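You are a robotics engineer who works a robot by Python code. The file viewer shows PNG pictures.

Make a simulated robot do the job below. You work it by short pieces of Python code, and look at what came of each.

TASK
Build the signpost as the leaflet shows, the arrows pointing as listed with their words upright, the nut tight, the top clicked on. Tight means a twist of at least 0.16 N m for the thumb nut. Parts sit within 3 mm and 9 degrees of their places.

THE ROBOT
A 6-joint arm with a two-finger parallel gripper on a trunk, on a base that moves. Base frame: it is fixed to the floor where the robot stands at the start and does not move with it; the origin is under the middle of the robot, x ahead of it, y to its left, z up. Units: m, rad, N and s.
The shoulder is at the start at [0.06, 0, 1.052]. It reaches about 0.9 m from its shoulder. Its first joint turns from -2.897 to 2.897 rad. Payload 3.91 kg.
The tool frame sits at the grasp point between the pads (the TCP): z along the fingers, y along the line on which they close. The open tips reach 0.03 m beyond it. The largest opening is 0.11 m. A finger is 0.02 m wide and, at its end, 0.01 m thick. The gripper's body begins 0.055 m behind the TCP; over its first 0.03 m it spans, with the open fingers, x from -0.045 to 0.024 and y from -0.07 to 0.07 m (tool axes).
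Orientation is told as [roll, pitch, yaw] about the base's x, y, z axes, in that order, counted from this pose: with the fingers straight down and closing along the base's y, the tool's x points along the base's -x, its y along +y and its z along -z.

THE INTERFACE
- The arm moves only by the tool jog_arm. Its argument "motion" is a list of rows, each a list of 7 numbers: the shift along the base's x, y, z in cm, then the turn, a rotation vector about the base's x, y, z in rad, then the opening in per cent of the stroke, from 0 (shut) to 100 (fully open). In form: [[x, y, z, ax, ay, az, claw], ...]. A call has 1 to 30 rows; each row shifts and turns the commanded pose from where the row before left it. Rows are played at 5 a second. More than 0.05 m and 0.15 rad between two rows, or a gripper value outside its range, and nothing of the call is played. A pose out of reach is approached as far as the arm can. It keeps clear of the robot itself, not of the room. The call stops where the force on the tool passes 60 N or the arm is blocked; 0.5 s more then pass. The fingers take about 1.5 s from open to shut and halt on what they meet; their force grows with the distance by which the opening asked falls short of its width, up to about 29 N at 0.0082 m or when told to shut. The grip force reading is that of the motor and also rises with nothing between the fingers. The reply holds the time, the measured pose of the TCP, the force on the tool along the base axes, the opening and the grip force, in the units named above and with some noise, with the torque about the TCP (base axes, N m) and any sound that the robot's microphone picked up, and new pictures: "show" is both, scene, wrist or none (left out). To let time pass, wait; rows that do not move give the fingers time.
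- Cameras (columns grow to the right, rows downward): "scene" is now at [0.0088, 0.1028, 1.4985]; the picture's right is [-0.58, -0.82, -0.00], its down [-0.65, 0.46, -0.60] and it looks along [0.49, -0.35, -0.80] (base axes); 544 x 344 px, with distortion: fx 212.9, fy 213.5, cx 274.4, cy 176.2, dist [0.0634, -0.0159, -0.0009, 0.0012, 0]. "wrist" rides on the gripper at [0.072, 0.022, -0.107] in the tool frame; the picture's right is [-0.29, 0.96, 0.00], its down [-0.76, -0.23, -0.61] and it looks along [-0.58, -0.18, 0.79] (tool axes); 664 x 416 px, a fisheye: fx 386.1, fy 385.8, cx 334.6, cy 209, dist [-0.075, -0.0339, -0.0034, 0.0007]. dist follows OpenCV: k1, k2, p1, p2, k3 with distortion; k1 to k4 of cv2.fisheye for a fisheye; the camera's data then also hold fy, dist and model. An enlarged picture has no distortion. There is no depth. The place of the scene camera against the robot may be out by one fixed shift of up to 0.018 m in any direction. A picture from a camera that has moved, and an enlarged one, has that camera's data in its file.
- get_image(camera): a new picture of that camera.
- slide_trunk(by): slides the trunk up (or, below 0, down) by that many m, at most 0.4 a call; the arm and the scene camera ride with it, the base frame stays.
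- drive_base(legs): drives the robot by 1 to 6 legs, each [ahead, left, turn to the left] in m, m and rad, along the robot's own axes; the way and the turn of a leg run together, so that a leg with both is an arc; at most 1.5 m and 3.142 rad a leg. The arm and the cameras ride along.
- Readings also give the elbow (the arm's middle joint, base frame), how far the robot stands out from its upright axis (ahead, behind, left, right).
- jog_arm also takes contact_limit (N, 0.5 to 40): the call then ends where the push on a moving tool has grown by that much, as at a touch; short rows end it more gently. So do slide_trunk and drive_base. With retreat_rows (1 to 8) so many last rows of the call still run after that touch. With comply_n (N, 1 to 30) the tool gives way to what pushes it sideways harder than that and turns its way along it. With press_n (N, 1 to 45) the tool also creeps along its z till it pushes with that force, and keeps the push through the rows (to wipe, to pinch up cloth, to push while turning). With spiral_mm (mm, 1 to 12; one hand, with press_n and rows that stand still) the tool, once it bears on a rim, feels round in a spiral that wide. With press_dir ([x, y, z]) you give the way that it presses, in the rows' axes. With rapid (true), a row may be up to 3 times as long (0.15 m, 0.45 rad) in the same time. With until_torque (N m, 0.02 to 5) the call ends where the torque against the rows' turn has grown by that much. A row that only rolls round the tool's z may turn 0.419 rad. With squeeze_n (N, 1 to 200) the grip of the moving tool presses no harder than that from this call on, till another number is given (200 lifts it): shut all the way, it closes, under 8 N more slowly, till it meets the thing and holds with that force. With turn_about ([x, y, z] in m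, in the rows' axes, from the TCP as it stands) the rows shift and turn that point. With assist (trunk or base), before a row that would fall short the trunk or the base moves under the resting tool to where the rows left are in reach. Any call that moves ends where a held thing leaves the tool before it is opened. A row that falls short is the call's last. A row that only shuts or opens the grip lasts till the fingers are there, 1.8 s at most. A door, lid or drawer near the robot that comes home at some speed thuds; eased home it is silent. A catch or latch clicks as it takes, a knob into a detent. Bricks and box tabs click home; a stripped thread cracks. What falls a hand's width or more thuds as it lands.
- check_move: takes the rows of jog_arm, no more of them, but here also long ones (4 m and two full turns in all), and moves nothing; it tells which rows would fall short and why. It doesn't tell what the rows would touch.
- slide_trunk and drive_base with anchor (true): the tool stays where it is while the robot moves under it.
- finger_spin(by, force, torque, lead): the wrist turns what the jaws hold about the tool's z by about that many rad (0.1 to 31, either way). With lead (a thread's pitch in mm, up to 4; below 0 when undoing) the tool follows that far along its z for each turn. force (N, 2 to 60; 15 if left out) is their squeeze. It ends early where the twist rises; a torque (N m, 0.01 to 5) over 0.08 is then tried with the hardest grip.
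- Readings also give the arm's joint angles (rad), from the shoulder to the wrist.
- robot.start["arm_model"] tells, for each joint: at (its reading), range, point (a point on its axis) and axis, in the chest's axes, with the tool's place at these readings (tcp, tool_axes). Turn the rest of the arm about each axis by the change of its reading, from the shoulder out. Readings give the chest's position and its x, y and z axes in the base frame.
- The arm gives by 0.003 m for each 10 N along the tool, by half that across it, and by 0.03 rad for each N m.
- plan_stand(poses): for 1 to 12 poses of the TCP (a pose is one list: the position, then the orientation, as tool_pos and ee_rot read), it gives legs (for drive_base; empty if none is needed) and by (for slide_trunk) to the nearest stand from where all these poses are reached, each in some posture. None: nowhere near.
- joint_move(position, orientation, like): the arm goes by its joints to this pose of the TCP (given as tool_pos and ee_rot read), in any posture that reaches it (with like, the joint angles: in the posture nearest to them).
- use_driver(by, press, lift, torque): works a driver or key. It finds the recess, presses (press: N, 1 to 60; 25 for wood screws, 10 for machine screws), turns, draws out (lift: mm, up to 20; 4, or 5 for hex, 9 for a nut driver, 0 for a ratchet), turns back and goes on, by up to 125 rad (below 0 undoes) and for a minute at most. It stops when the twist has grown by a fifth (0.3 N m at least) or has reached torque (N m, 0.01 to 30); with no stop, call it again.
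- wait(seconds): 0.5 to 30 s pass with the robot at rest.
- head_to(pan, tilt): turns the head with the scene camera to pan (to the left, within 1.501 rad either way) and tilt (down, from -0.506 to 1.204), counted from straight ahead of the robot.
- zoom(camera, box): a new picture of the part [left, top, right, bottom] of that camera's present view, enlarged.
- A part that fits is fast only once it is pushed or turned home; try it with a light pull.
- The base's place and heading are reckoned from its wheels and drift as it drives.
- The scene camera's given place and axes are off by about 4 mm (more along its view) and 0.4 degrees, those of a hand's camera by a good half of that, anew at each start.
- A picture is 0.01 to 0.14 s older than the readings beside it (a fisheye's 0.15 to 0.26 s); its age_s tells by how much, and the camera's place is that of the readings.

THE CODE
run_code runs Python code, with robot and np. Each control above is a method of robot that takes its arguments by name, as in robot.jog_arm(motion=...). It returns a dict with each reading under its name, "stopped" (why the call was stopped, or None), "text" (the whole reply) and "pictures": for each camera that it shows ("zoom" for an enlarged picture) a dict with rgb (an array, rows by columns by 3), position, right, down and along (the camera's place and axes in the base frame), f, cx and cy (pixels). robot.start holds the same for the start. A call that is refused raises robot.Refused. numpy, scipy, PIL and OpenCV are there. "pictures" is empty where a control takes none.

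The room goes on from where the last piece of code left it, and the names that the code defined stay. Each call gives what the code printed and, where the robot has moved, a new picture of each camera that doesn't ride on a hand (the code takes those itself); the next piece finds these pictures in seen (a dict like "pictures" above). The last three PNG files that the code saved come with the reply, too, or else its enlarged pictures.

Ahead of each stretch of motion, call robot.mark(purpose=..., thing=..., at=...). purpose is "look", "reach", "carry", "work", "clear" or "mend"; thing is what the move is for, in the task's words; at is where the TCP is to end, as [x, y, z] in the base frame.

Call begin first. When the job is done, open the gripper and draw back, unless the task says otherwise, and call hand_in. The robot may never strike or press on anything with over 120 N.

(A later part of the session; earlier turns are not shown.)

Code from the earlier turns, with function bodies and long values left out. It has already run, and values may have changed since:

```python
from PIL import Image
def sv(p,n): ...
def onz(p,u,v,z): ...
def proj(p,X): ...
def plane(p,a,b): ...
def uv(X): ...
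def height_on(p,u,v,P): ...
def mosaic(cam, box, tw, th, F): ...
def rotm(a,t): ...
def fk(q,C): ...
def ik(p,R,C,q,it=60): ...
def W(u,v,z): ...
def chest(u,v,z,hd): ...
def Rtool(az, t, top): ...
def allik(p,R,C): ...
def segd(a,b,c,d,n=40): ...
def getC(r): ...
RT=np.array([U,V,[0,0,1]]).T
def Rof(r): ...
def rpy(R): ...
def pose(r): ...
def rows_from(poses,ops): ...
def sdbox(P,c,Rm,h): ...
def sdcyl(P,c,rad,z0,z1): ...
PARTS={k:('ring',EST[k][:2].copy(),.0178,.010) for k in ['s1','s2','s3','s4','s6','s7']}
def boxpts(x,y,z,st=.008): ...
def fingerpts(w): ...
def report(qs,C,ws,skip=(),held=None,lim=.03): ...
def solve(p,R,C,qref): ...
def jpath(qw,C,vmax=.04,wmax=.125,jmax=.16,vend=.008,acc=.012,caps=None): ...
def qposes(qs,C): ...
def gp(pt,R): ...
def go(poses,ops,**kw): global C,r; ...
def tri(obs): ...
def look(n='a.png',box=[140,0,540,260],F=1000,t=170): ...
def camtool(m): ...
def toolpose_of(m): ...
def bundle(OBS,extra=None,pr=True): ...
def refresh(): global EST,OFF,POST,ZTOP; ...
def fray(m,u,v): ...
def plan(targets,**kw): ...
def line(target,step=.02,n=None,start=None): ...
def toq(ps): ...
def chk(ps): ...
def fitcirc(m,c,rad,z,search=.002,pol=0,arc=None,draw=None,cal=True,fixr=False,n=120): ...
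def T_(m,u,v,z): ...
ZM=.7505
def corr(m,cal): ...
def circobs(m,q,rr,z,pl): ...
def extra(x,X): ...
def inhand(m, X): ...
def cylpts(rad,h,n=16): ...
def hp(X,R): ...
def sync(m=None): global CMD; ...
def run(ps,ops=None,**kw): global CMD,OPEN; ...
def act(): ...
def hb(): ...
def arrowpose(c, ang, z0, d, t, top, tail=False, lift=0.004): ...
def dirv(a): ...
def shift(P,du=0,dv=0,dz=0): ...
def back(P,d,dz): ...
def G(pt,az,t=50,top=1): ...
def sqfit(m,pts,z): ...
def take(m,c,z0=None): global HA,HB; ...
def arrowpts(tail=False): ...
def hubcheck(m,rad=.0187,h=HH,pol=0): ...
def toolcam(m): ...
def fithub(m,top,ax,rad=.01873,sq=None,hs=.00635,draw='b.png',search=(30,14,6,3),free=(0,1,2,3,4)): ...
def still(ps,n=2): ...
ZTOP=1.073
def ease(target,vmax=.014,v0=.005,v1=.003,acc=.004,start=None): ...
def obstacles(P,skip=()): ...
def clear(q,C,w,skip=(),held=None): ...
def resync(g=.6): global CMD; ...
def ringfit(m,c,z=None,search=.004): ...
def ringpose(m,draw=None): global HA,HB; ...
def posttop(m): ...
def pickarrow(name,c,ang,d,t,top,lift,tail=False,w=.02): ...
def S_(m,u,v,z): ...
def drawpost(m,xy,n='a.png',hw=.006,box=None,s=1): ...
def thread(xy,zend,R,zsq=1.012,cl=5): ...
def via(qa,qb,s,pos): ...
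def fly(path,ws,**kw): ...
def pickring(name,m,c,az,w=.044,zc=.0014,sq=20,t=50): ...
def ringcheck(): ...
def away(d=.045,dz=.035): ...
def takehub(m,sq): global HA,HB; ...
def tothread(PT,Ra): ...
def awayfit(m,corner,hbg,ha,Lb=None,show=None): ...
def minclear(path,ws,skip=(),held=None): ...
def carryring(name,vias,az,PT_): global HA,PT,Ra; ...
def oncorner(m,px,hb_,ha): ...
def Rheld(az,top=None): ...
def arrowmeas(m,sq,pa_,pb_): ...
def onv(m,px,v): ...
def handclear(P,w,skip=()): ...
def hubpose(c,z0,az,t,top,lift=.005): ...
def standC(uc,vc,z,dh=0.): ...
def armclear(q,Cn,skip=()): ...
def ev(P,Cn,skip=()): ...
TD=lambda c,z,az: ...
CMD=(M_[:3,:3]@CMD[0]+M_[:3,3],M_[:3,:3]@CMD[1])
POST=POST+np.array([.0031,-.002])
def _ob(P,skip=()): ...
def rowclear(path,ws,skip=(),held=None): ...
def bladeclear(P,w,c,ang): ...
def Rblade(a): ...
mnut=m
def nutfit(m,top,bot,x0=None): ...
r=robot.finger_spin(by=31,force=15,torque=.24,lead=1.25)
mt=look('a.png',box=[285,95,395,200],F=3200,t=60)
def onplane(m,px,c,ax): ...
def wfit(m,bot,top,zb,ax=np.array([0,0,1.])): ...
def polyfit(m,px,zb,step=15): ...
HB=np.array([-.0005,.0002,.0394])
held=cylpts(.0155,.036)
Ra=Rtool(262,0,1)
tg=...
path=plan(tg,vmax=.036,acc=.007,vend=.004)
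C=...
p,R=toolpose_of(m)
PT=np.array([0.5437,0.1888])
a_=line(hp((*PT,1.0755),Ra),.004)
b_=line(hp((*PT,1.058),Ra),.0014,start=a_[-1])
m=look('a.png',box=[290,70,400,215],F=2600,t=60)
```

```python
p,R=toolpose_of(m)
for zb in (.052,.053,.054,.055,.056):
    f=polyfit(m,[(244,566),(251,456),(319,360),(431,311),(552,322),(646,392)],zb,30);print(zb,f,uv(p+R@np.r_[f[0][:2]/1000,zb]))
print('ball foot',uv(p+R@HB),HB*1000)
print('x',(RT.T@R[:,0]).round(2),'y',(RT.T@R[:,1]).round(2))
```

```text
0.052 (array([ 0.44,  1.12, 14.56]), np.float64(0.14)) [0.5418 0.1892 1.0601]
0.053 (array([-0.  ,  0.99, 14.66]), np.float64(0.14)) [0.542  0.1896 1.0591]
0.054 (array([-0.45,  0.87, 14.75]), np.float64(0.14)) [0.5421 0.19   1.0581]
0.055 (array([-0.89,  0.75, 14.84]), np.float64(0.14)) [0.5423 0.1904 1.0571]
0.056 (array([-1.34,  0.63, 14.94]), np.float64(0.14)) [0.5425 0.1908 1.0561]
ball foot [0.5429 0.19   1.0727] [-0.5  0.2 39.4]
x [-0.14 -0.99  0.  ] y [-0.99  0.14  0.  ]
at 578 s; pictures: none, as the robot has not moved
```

```python
robot.mark(purpose='work',thing='ball top: press it on until it clicks',at=hp((*PT,1.06),Ra)[0].tolist())
PT=PT+np.array([-.0009,0])
a_=line(hp((*PT,1.0725),Ra),n=1);b_=line(hp((*PT,1.059),Ra),.0012,start=a_[-1])
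run(a_+b_[1:],0.0,contact_limit=7);hb();print(r['text'])
m=look('a.png',box=[290,70,400,215],F=2600,t=60)
```

```text
t 580.6 stop stopped in row 12: the force on the tool changed by as much as was asked; the commanded pose now lies on the row's line, as far along as the tool got err mm [-0.6  0.4  5.3] rot [ 0.0011  0.0079 -0.0025] F [ 0.4  0.6 -2.1] w 0.0291 29.4 q [-1.065, 0.276, 0.0, 1.799, 0.009, 1.068, -0.363] chest z 1.1386 [('heard', 'snap')]
   >> ['heard: snap', "stopped in row 12: the force on the tool changed by as much as was asked; the commanded pose now lies on the row's line, as far along as the tool got"]
held bottom [0.5421 0.1888 1.0643] tilt [0.0096 0.0002] cmd [0.5428 0.1888 1.0643]
clock: 580.6
tool_pos: [0.5003, -0.2818, 1.1037]
ee_rot: [0.008, 0.0, 0.581]
ft_force: [0.7, 0.1, -2.1]
moment: [0.03, 0.01, 0.01]
grip_width: 0.0291
finger_force: 29.4
joint angles: [-1.065, 0.276, 0.0, 1.799, 0.009, 1.068, -0.363]
elbow: [0.2307, -0.3468, 1.498]
joints allow a turn about the tool's z of: [3.316, -2.618]
trunk travel left (down, up): [-0.58, 0.01]
robot x, y, heading: [0.1207, -0.317, -0.841]
stands out: [0.296, 0.296, 0.363, 0.296]
chest position: [0.1192, -0.3154, 1.1386]
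chest axes: [[0.6661, -0.7459, -0.0001], [0.7459, 0.6661, -0.0011], [0.0009, 0.0006, 1.0]]
head pan, tilt: [-0.15, 1.028]
heard: snap
stopped in row 12: the force on the tool changed by as much as was asked; the commanded pose now lies on the row's line, as far along as the tool got
at 581 s; pictures: scene, a.png
```

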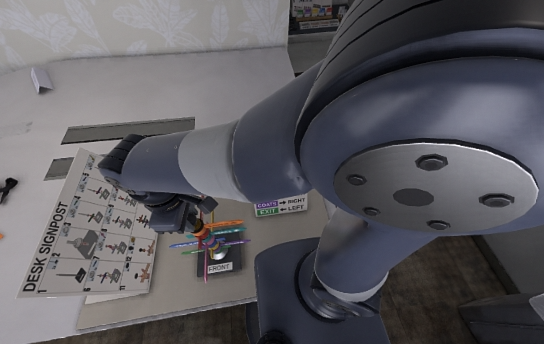

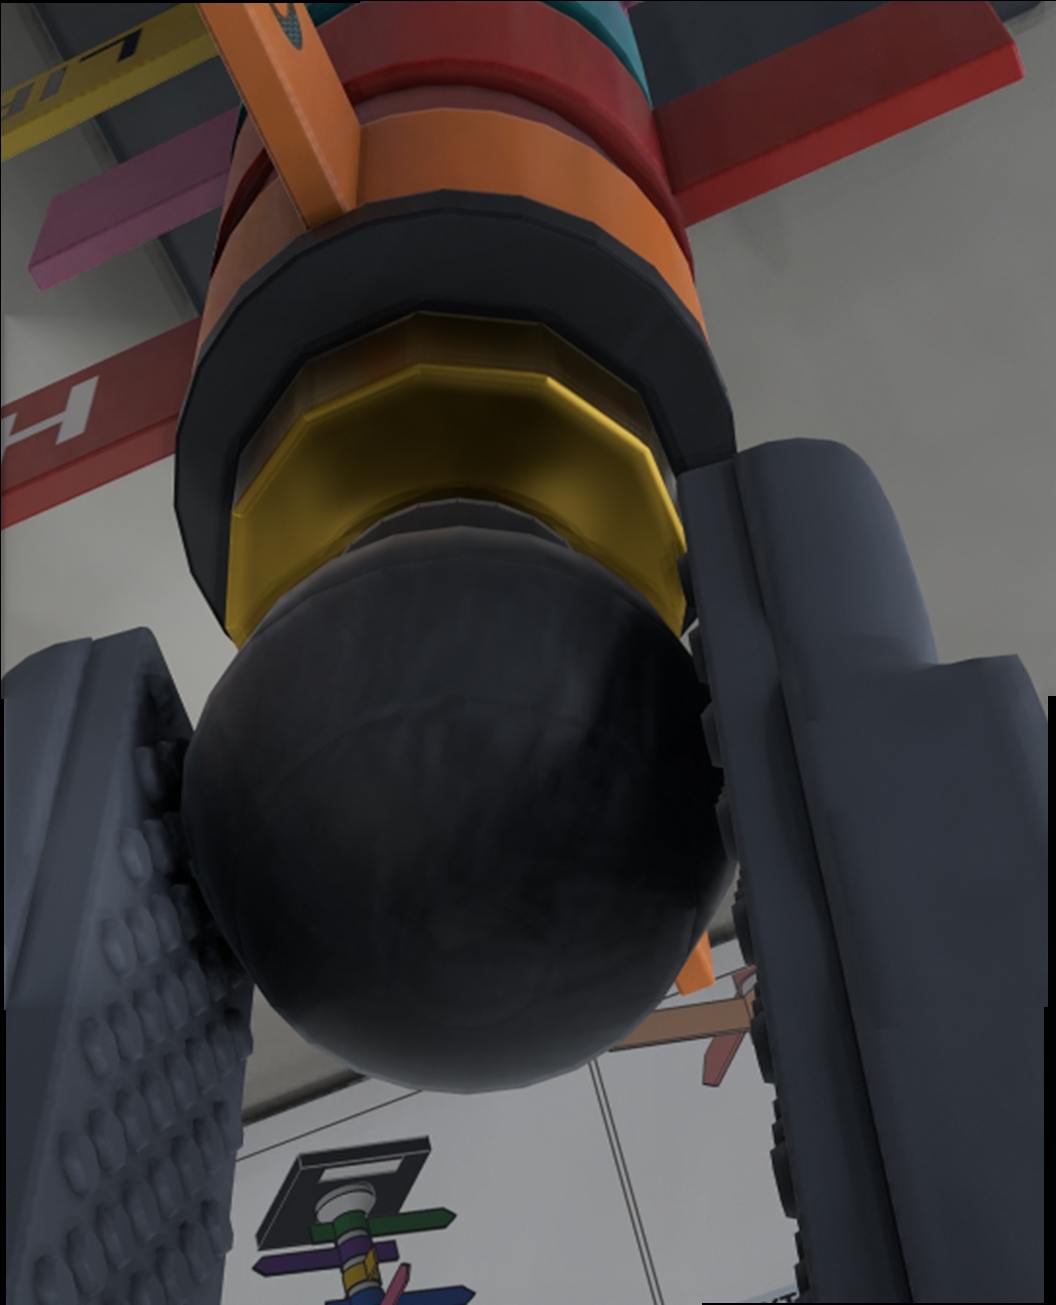

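```python
z0_=uv(act()[0])[2]
run(line(shift(CMD,0,0,-.0045),.0009),0.0,contact_limit=12);print(r['text'].split('\n')[1:4],uv(act()[0])[2]-z0_)
m1_=look('a.png',box=[290,70,400,215],F=2600,t=60)
print(polyfit(m,[(226,631),(233,514),(304,413),(420,364),(548,374),(647,449)],.0455,30))
```

```text
t 582.4 stop stopped in row 5: the force on the tool changed by as much as was asked; the commanded pose now lies on the row's line, as far along as the tool got err mm [-0.7  0.3  4.5] rot [ 0.0008  0.0059 -0.0025] F [1.  0.4 1.8] w 0.0291 29.2 q [-1.066, 0.276, 0.0, 1.801, 0.009, 1.066, -0.361] chest z 1.1386 []
   >> ["stopped in row 5: the force on the tool changed by as much as was asked; the commanded pose now lies on the row's line, as far along as the tool got"]
['tool_pos: [0.5002, -0.2818, 1.1037]', 'ee_rot: [0.006, 0.0, 0.581]', 'ft_force: [1.0, -0.5, 1.8]'] 0.000400000000000178
(array([-0.46,  0.29, 14.9 ]), np.float64(0.21))
at 582 s; pictures: scene, a.png
```

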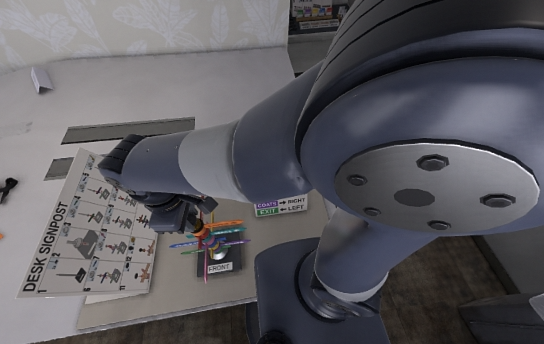

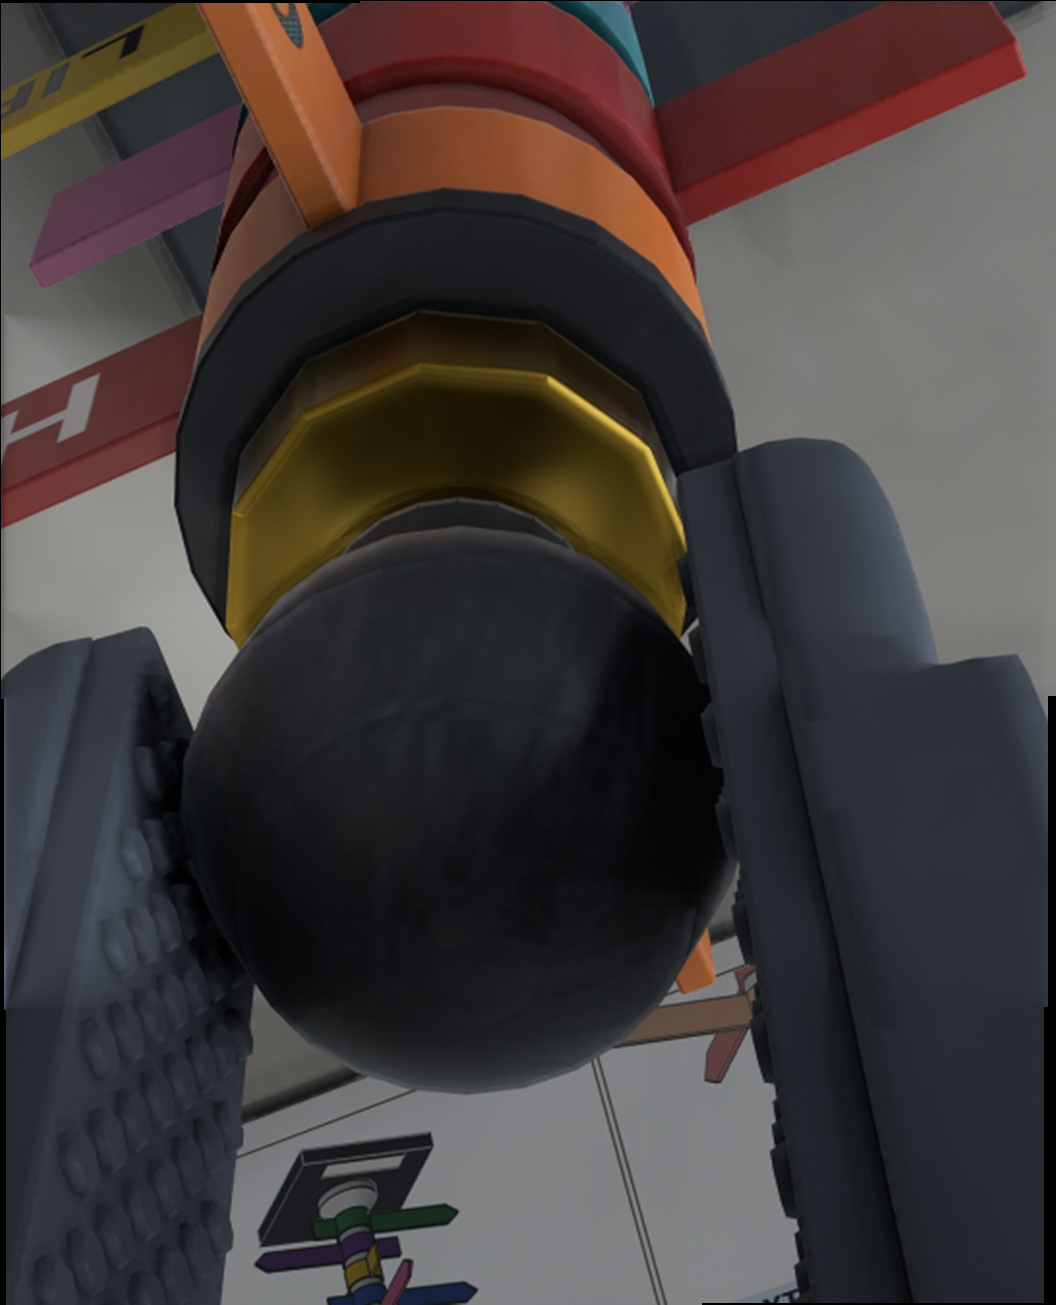

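```python
t=shift(CMD,0,0,.0016)
run([CMD,shift(CMD,0,0,.0008),t,t,t,t],0.0);print(r['text'].split('\n')[1:5],uv(act()[0])[2]-z0_)
m2_=look('a.png',box=[290,70,400,215],F=2600,t=60)
```

```text
t 583.4 stop None err mm [-0.7  0.2 -1.6] rot [ 0.0027  0.0047 -0.0025] F [ 4.8  2.8 -4.1] w 0.0291 29.0 q [-1.068, 0.272, 0.0, 1.805, 0.007, 1.065, -0.358] chest z 1.1401 []
   >> ['mean force: [4.9, -1.6, -3.94]']
['tool_pos: [0.5001, -0.2818, 1.1037]', 'ee_rot: [0.005, -0.002, 0.581]', 'ft_force: [5.3, -1.7, -4.1]', 'mean force: [4.9, -1.6, -3.94]'] 0.000400000000000178
at 583 s; pictures: scene, a.png
```

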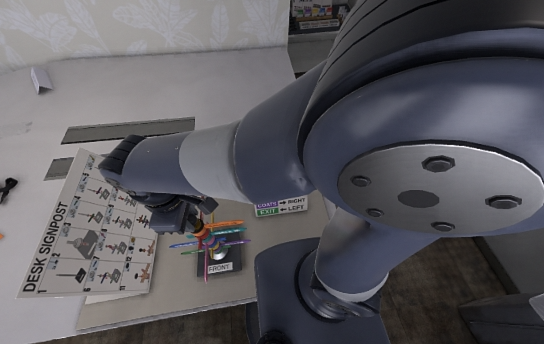

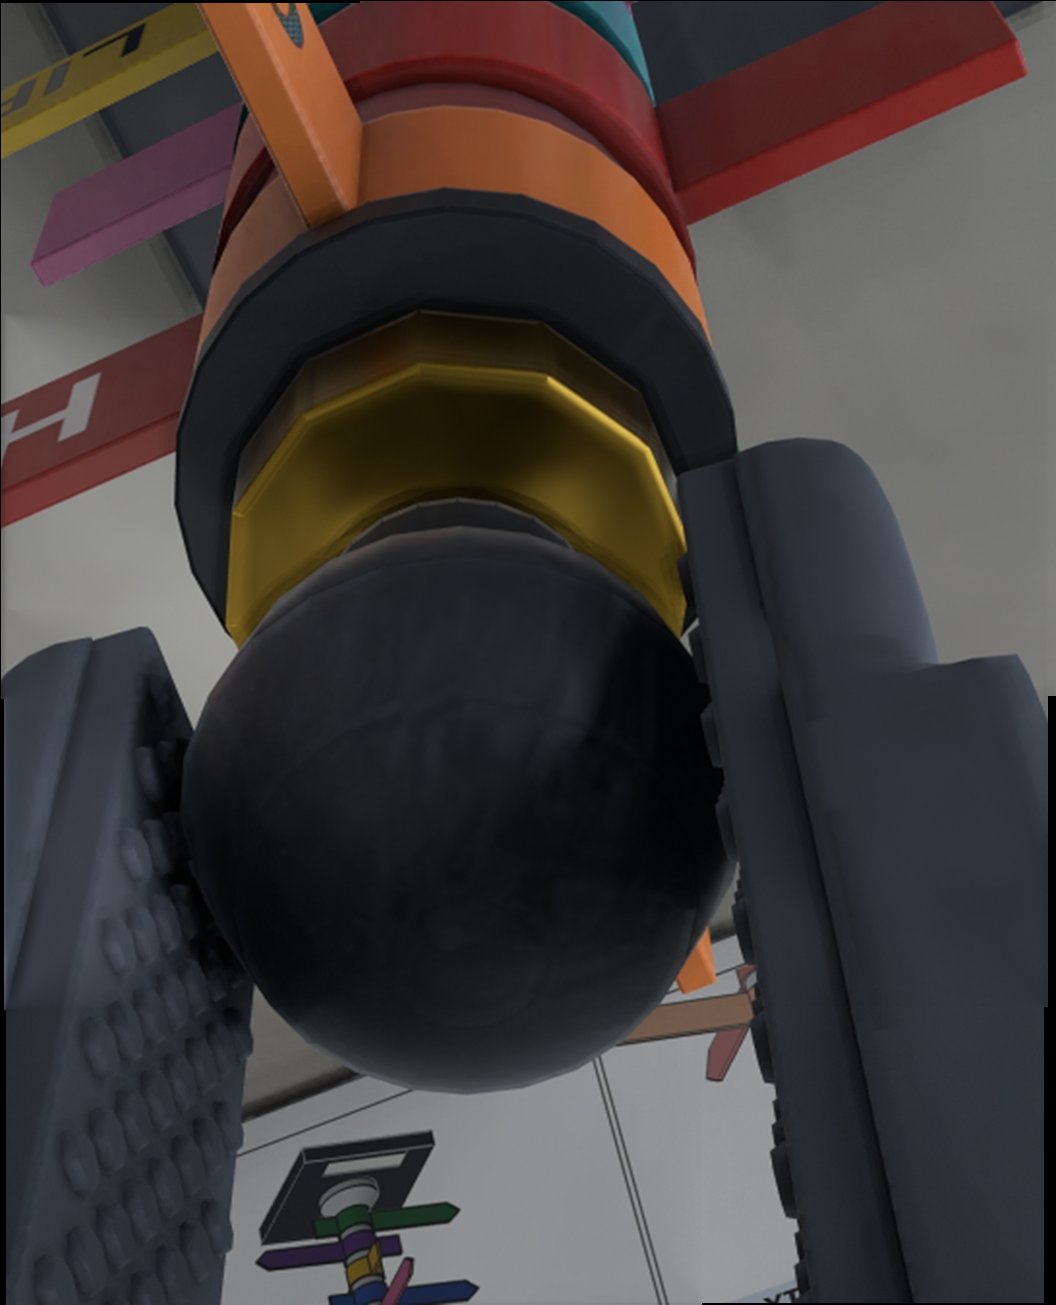

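```python
Pend=(W(0.60,-0.04,1.21),Rtool(235,12,1))
robot.mark(purpose='clear',thing='ball top',at=Pend[0].tolist())
t=shift(CMD,0,0,-.001);run([CMD,t,t],[0,.055])
PARTS['top']=('stack',POST,.0156,1.101)
resync(.6);qn0=ik(*CMD,C,r['joint angles'])[0]
q1_=solve(*shift(CMD,0,0,.035),C,qn0);q2_=solve(*shift(CMD,.004,-.015,.07),C,q1_);qe=solve(*Pend,C,q2_)
path=plan([q1_,q2_,qe]);rowclear(path,.055)
if minclear(path,.055)>.006: fly(path,.055)
sG=mosaic('scene',[160,185,260,290],40,40,2300);sv(sG,'a.png')
```

```text
t 584.5 stop None err mm [-2.1 -1.   0.5] rot [-0.001   0.0001 -0.0035] F [ 0.6 -0.1  0.6] w 0.0552 0.0 q [-1.07, 0.271, 0.0, 1.806, 0.0, 1.065, -0.353] chest z 1.1393 []
['finger-top 12', 'finger-top 11', 'finger-top 16', 'finger-top 43', 'finger-top 67', 'finger-top 93', 'finger-top 121', 'finger-orange 146', 'finger-orange 152', 'finger-orange 158', 'finger-orange 161']
t 587.1 stop None err mm [-1.5  0.5  1.1] rot [ 0.0014 -0.0022  0.001 ] F [-0.1 -0.   0.4] w 0.0552 0.1 q [-0.428, -0.065, 0.0, 1.812, -0.105, 1.573, -0.52] chest z 1.1393 []
   >> ['mean force: [-0.29, -0.29, 0.06]']
at 587 s; pictures: scene, a.png
```

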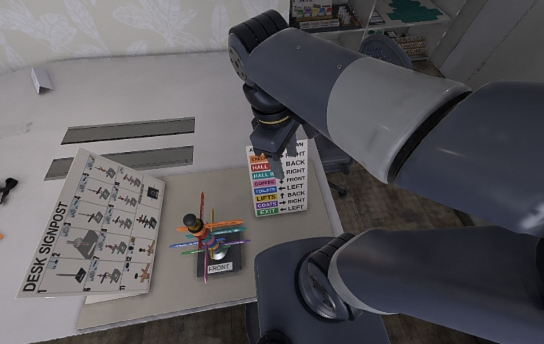

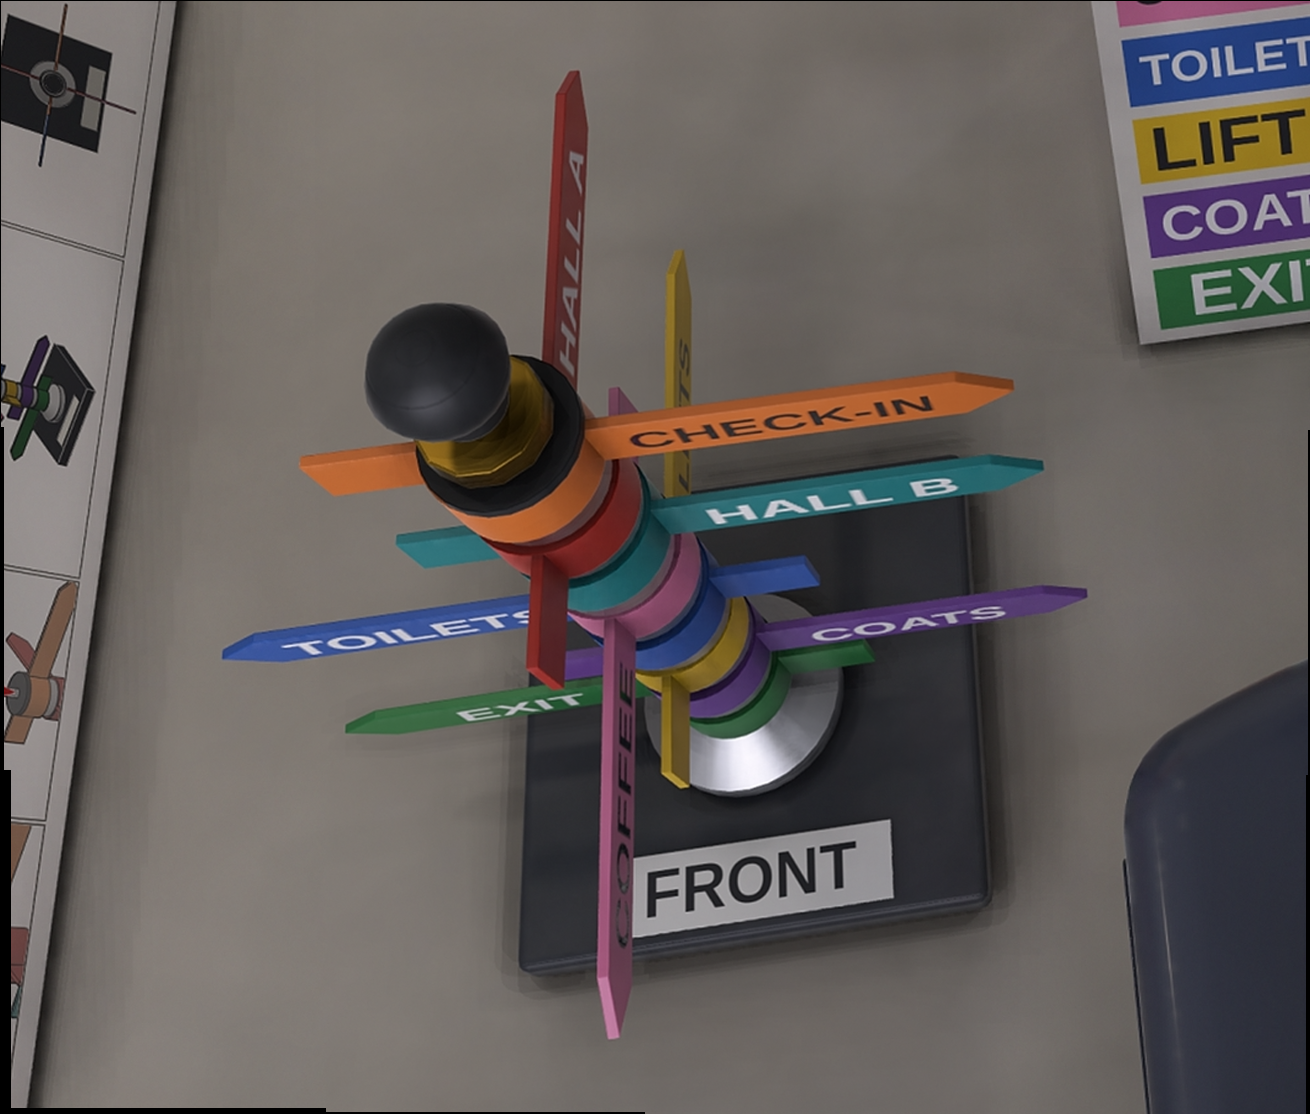

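```python
zt={'green':.808,'purple':.840,'yellow':.872,'blue':.904,'pink':.936,'teal':.968,'red':1.0,'orange':1.031}
tips={'green':(346,727),'purple':(1086,593),'yellow':(680,251),'blue':(223,654),'pink':(614,1037),'teal':(1043,464),'red':(574,72),'orange':(1013,385)}
pc=np.mean([S_(sG,*tips[k],zt[k])[:2] for k in ('green','purple','yellow','pink')],0);print(pc.round(4))
for k in tips:
    d=S_(sG,*tips[k],zt[k])[:2]-pc;print(k,round(np.degrees(np.arctan2(d[1],d[0])),1),round(np.linalg.norm(d),4))
d=S_(sG,990,900,ZM+.016)-S_(sG,520,966,ZM+.016);print('base front edge',np.degrees(np.arctan2(d[1],d[0])).round(1))
wf=mosaic('wrist',[380,0,664,300],140,140,800);sv(wf,'a.png')
sl=mosaic('scene',[110,215,165,295],30,30,3000);Image.fromarray(np.rot90(sl['rgb'],-1)).save('b.png')
sall=mosaic('scene',[0,100,360,344],90,90,800);sv(sall,'c.png')
```

```text
[0.5431 0.189 ]
green 89.9 0.1194
purple -90.6 0.1188
yellow -0.5 0.119
blue 89.6 0.1188
pink 179.8 0.1179
teal -89.9 0.1192
red -1.4 0.119
orange -89.9 0.1187
base front edge -91.1
at 587 s; pictures: b.png, c.png
```

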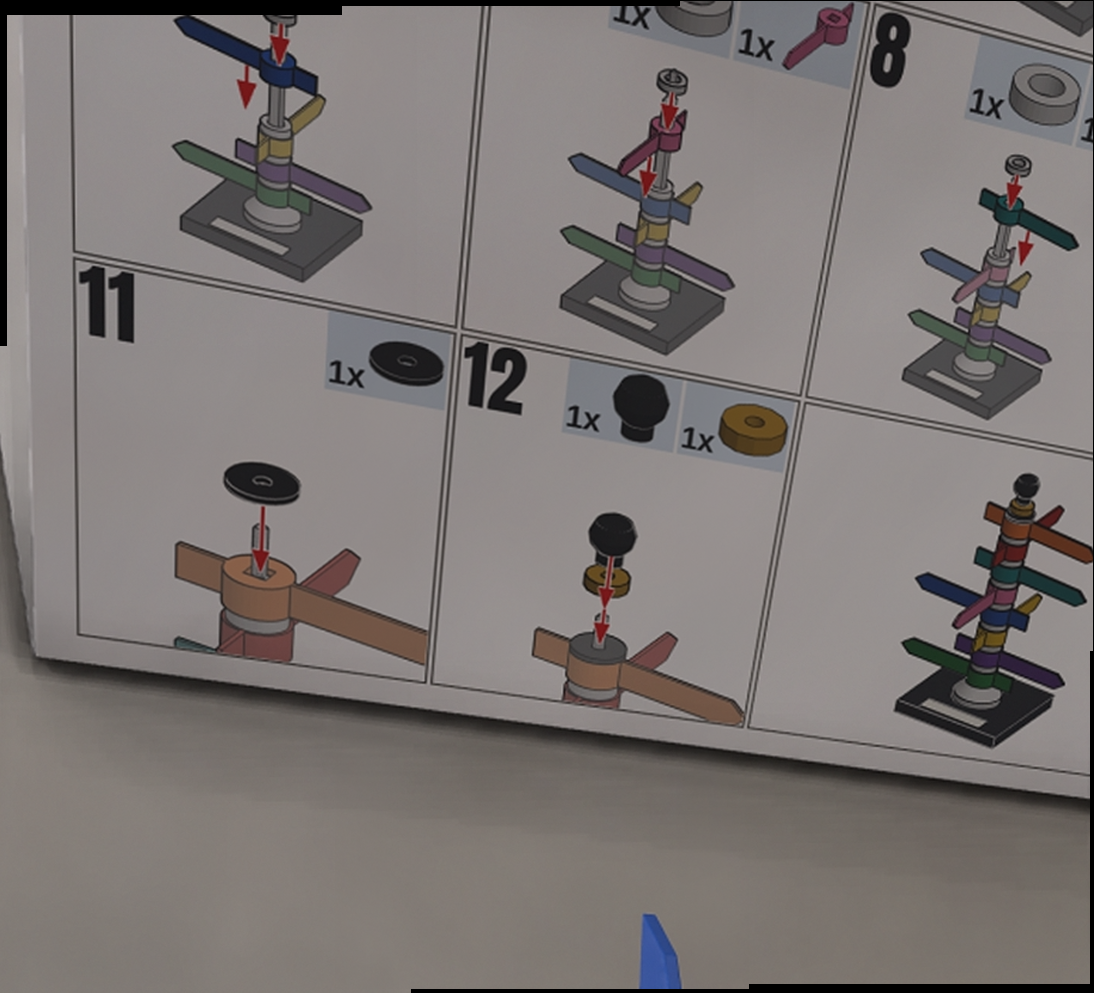

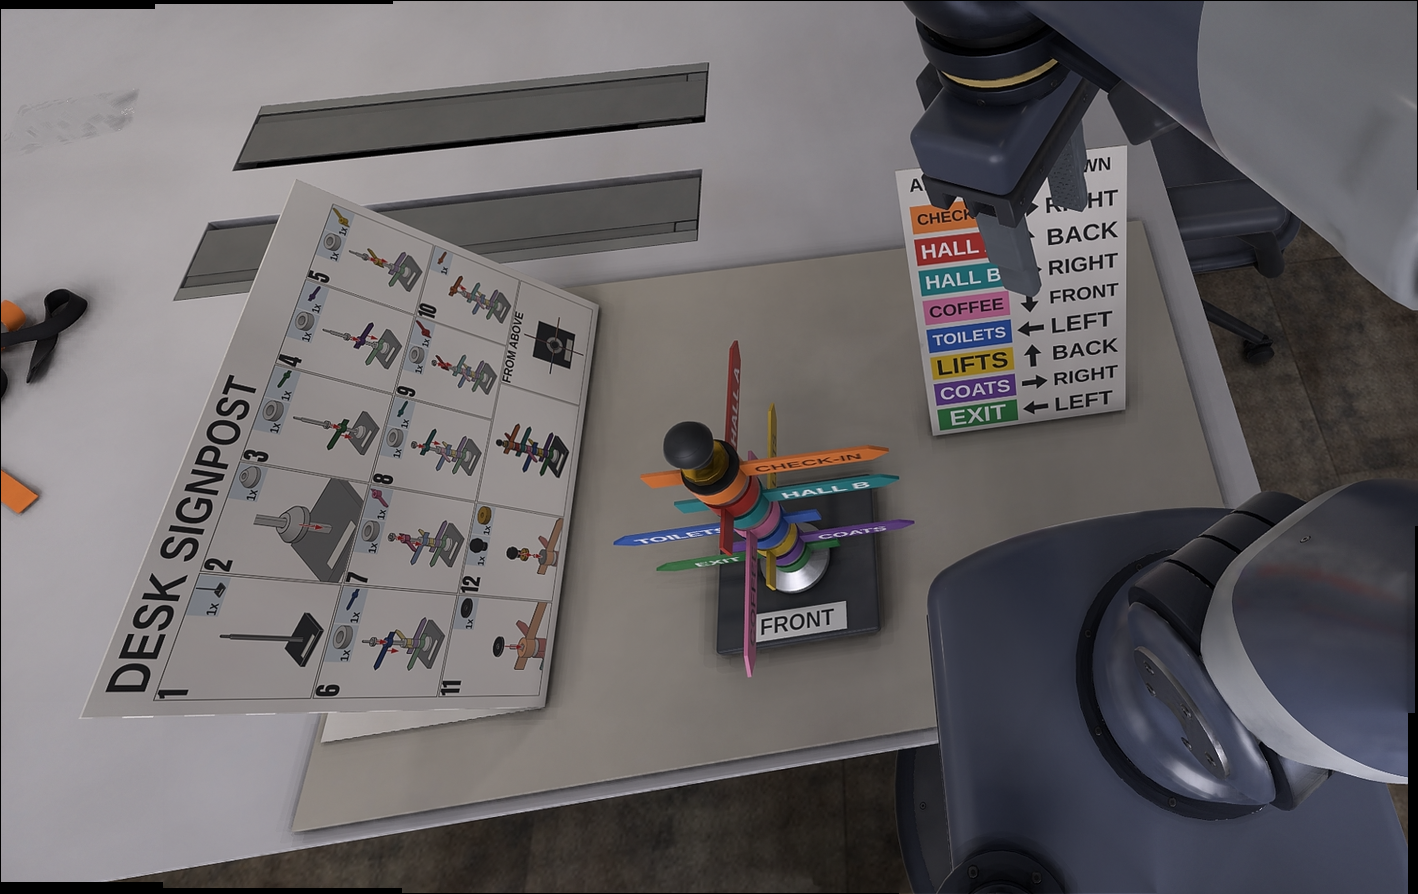

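Request:
hand_in()

```text
Handed in.
```

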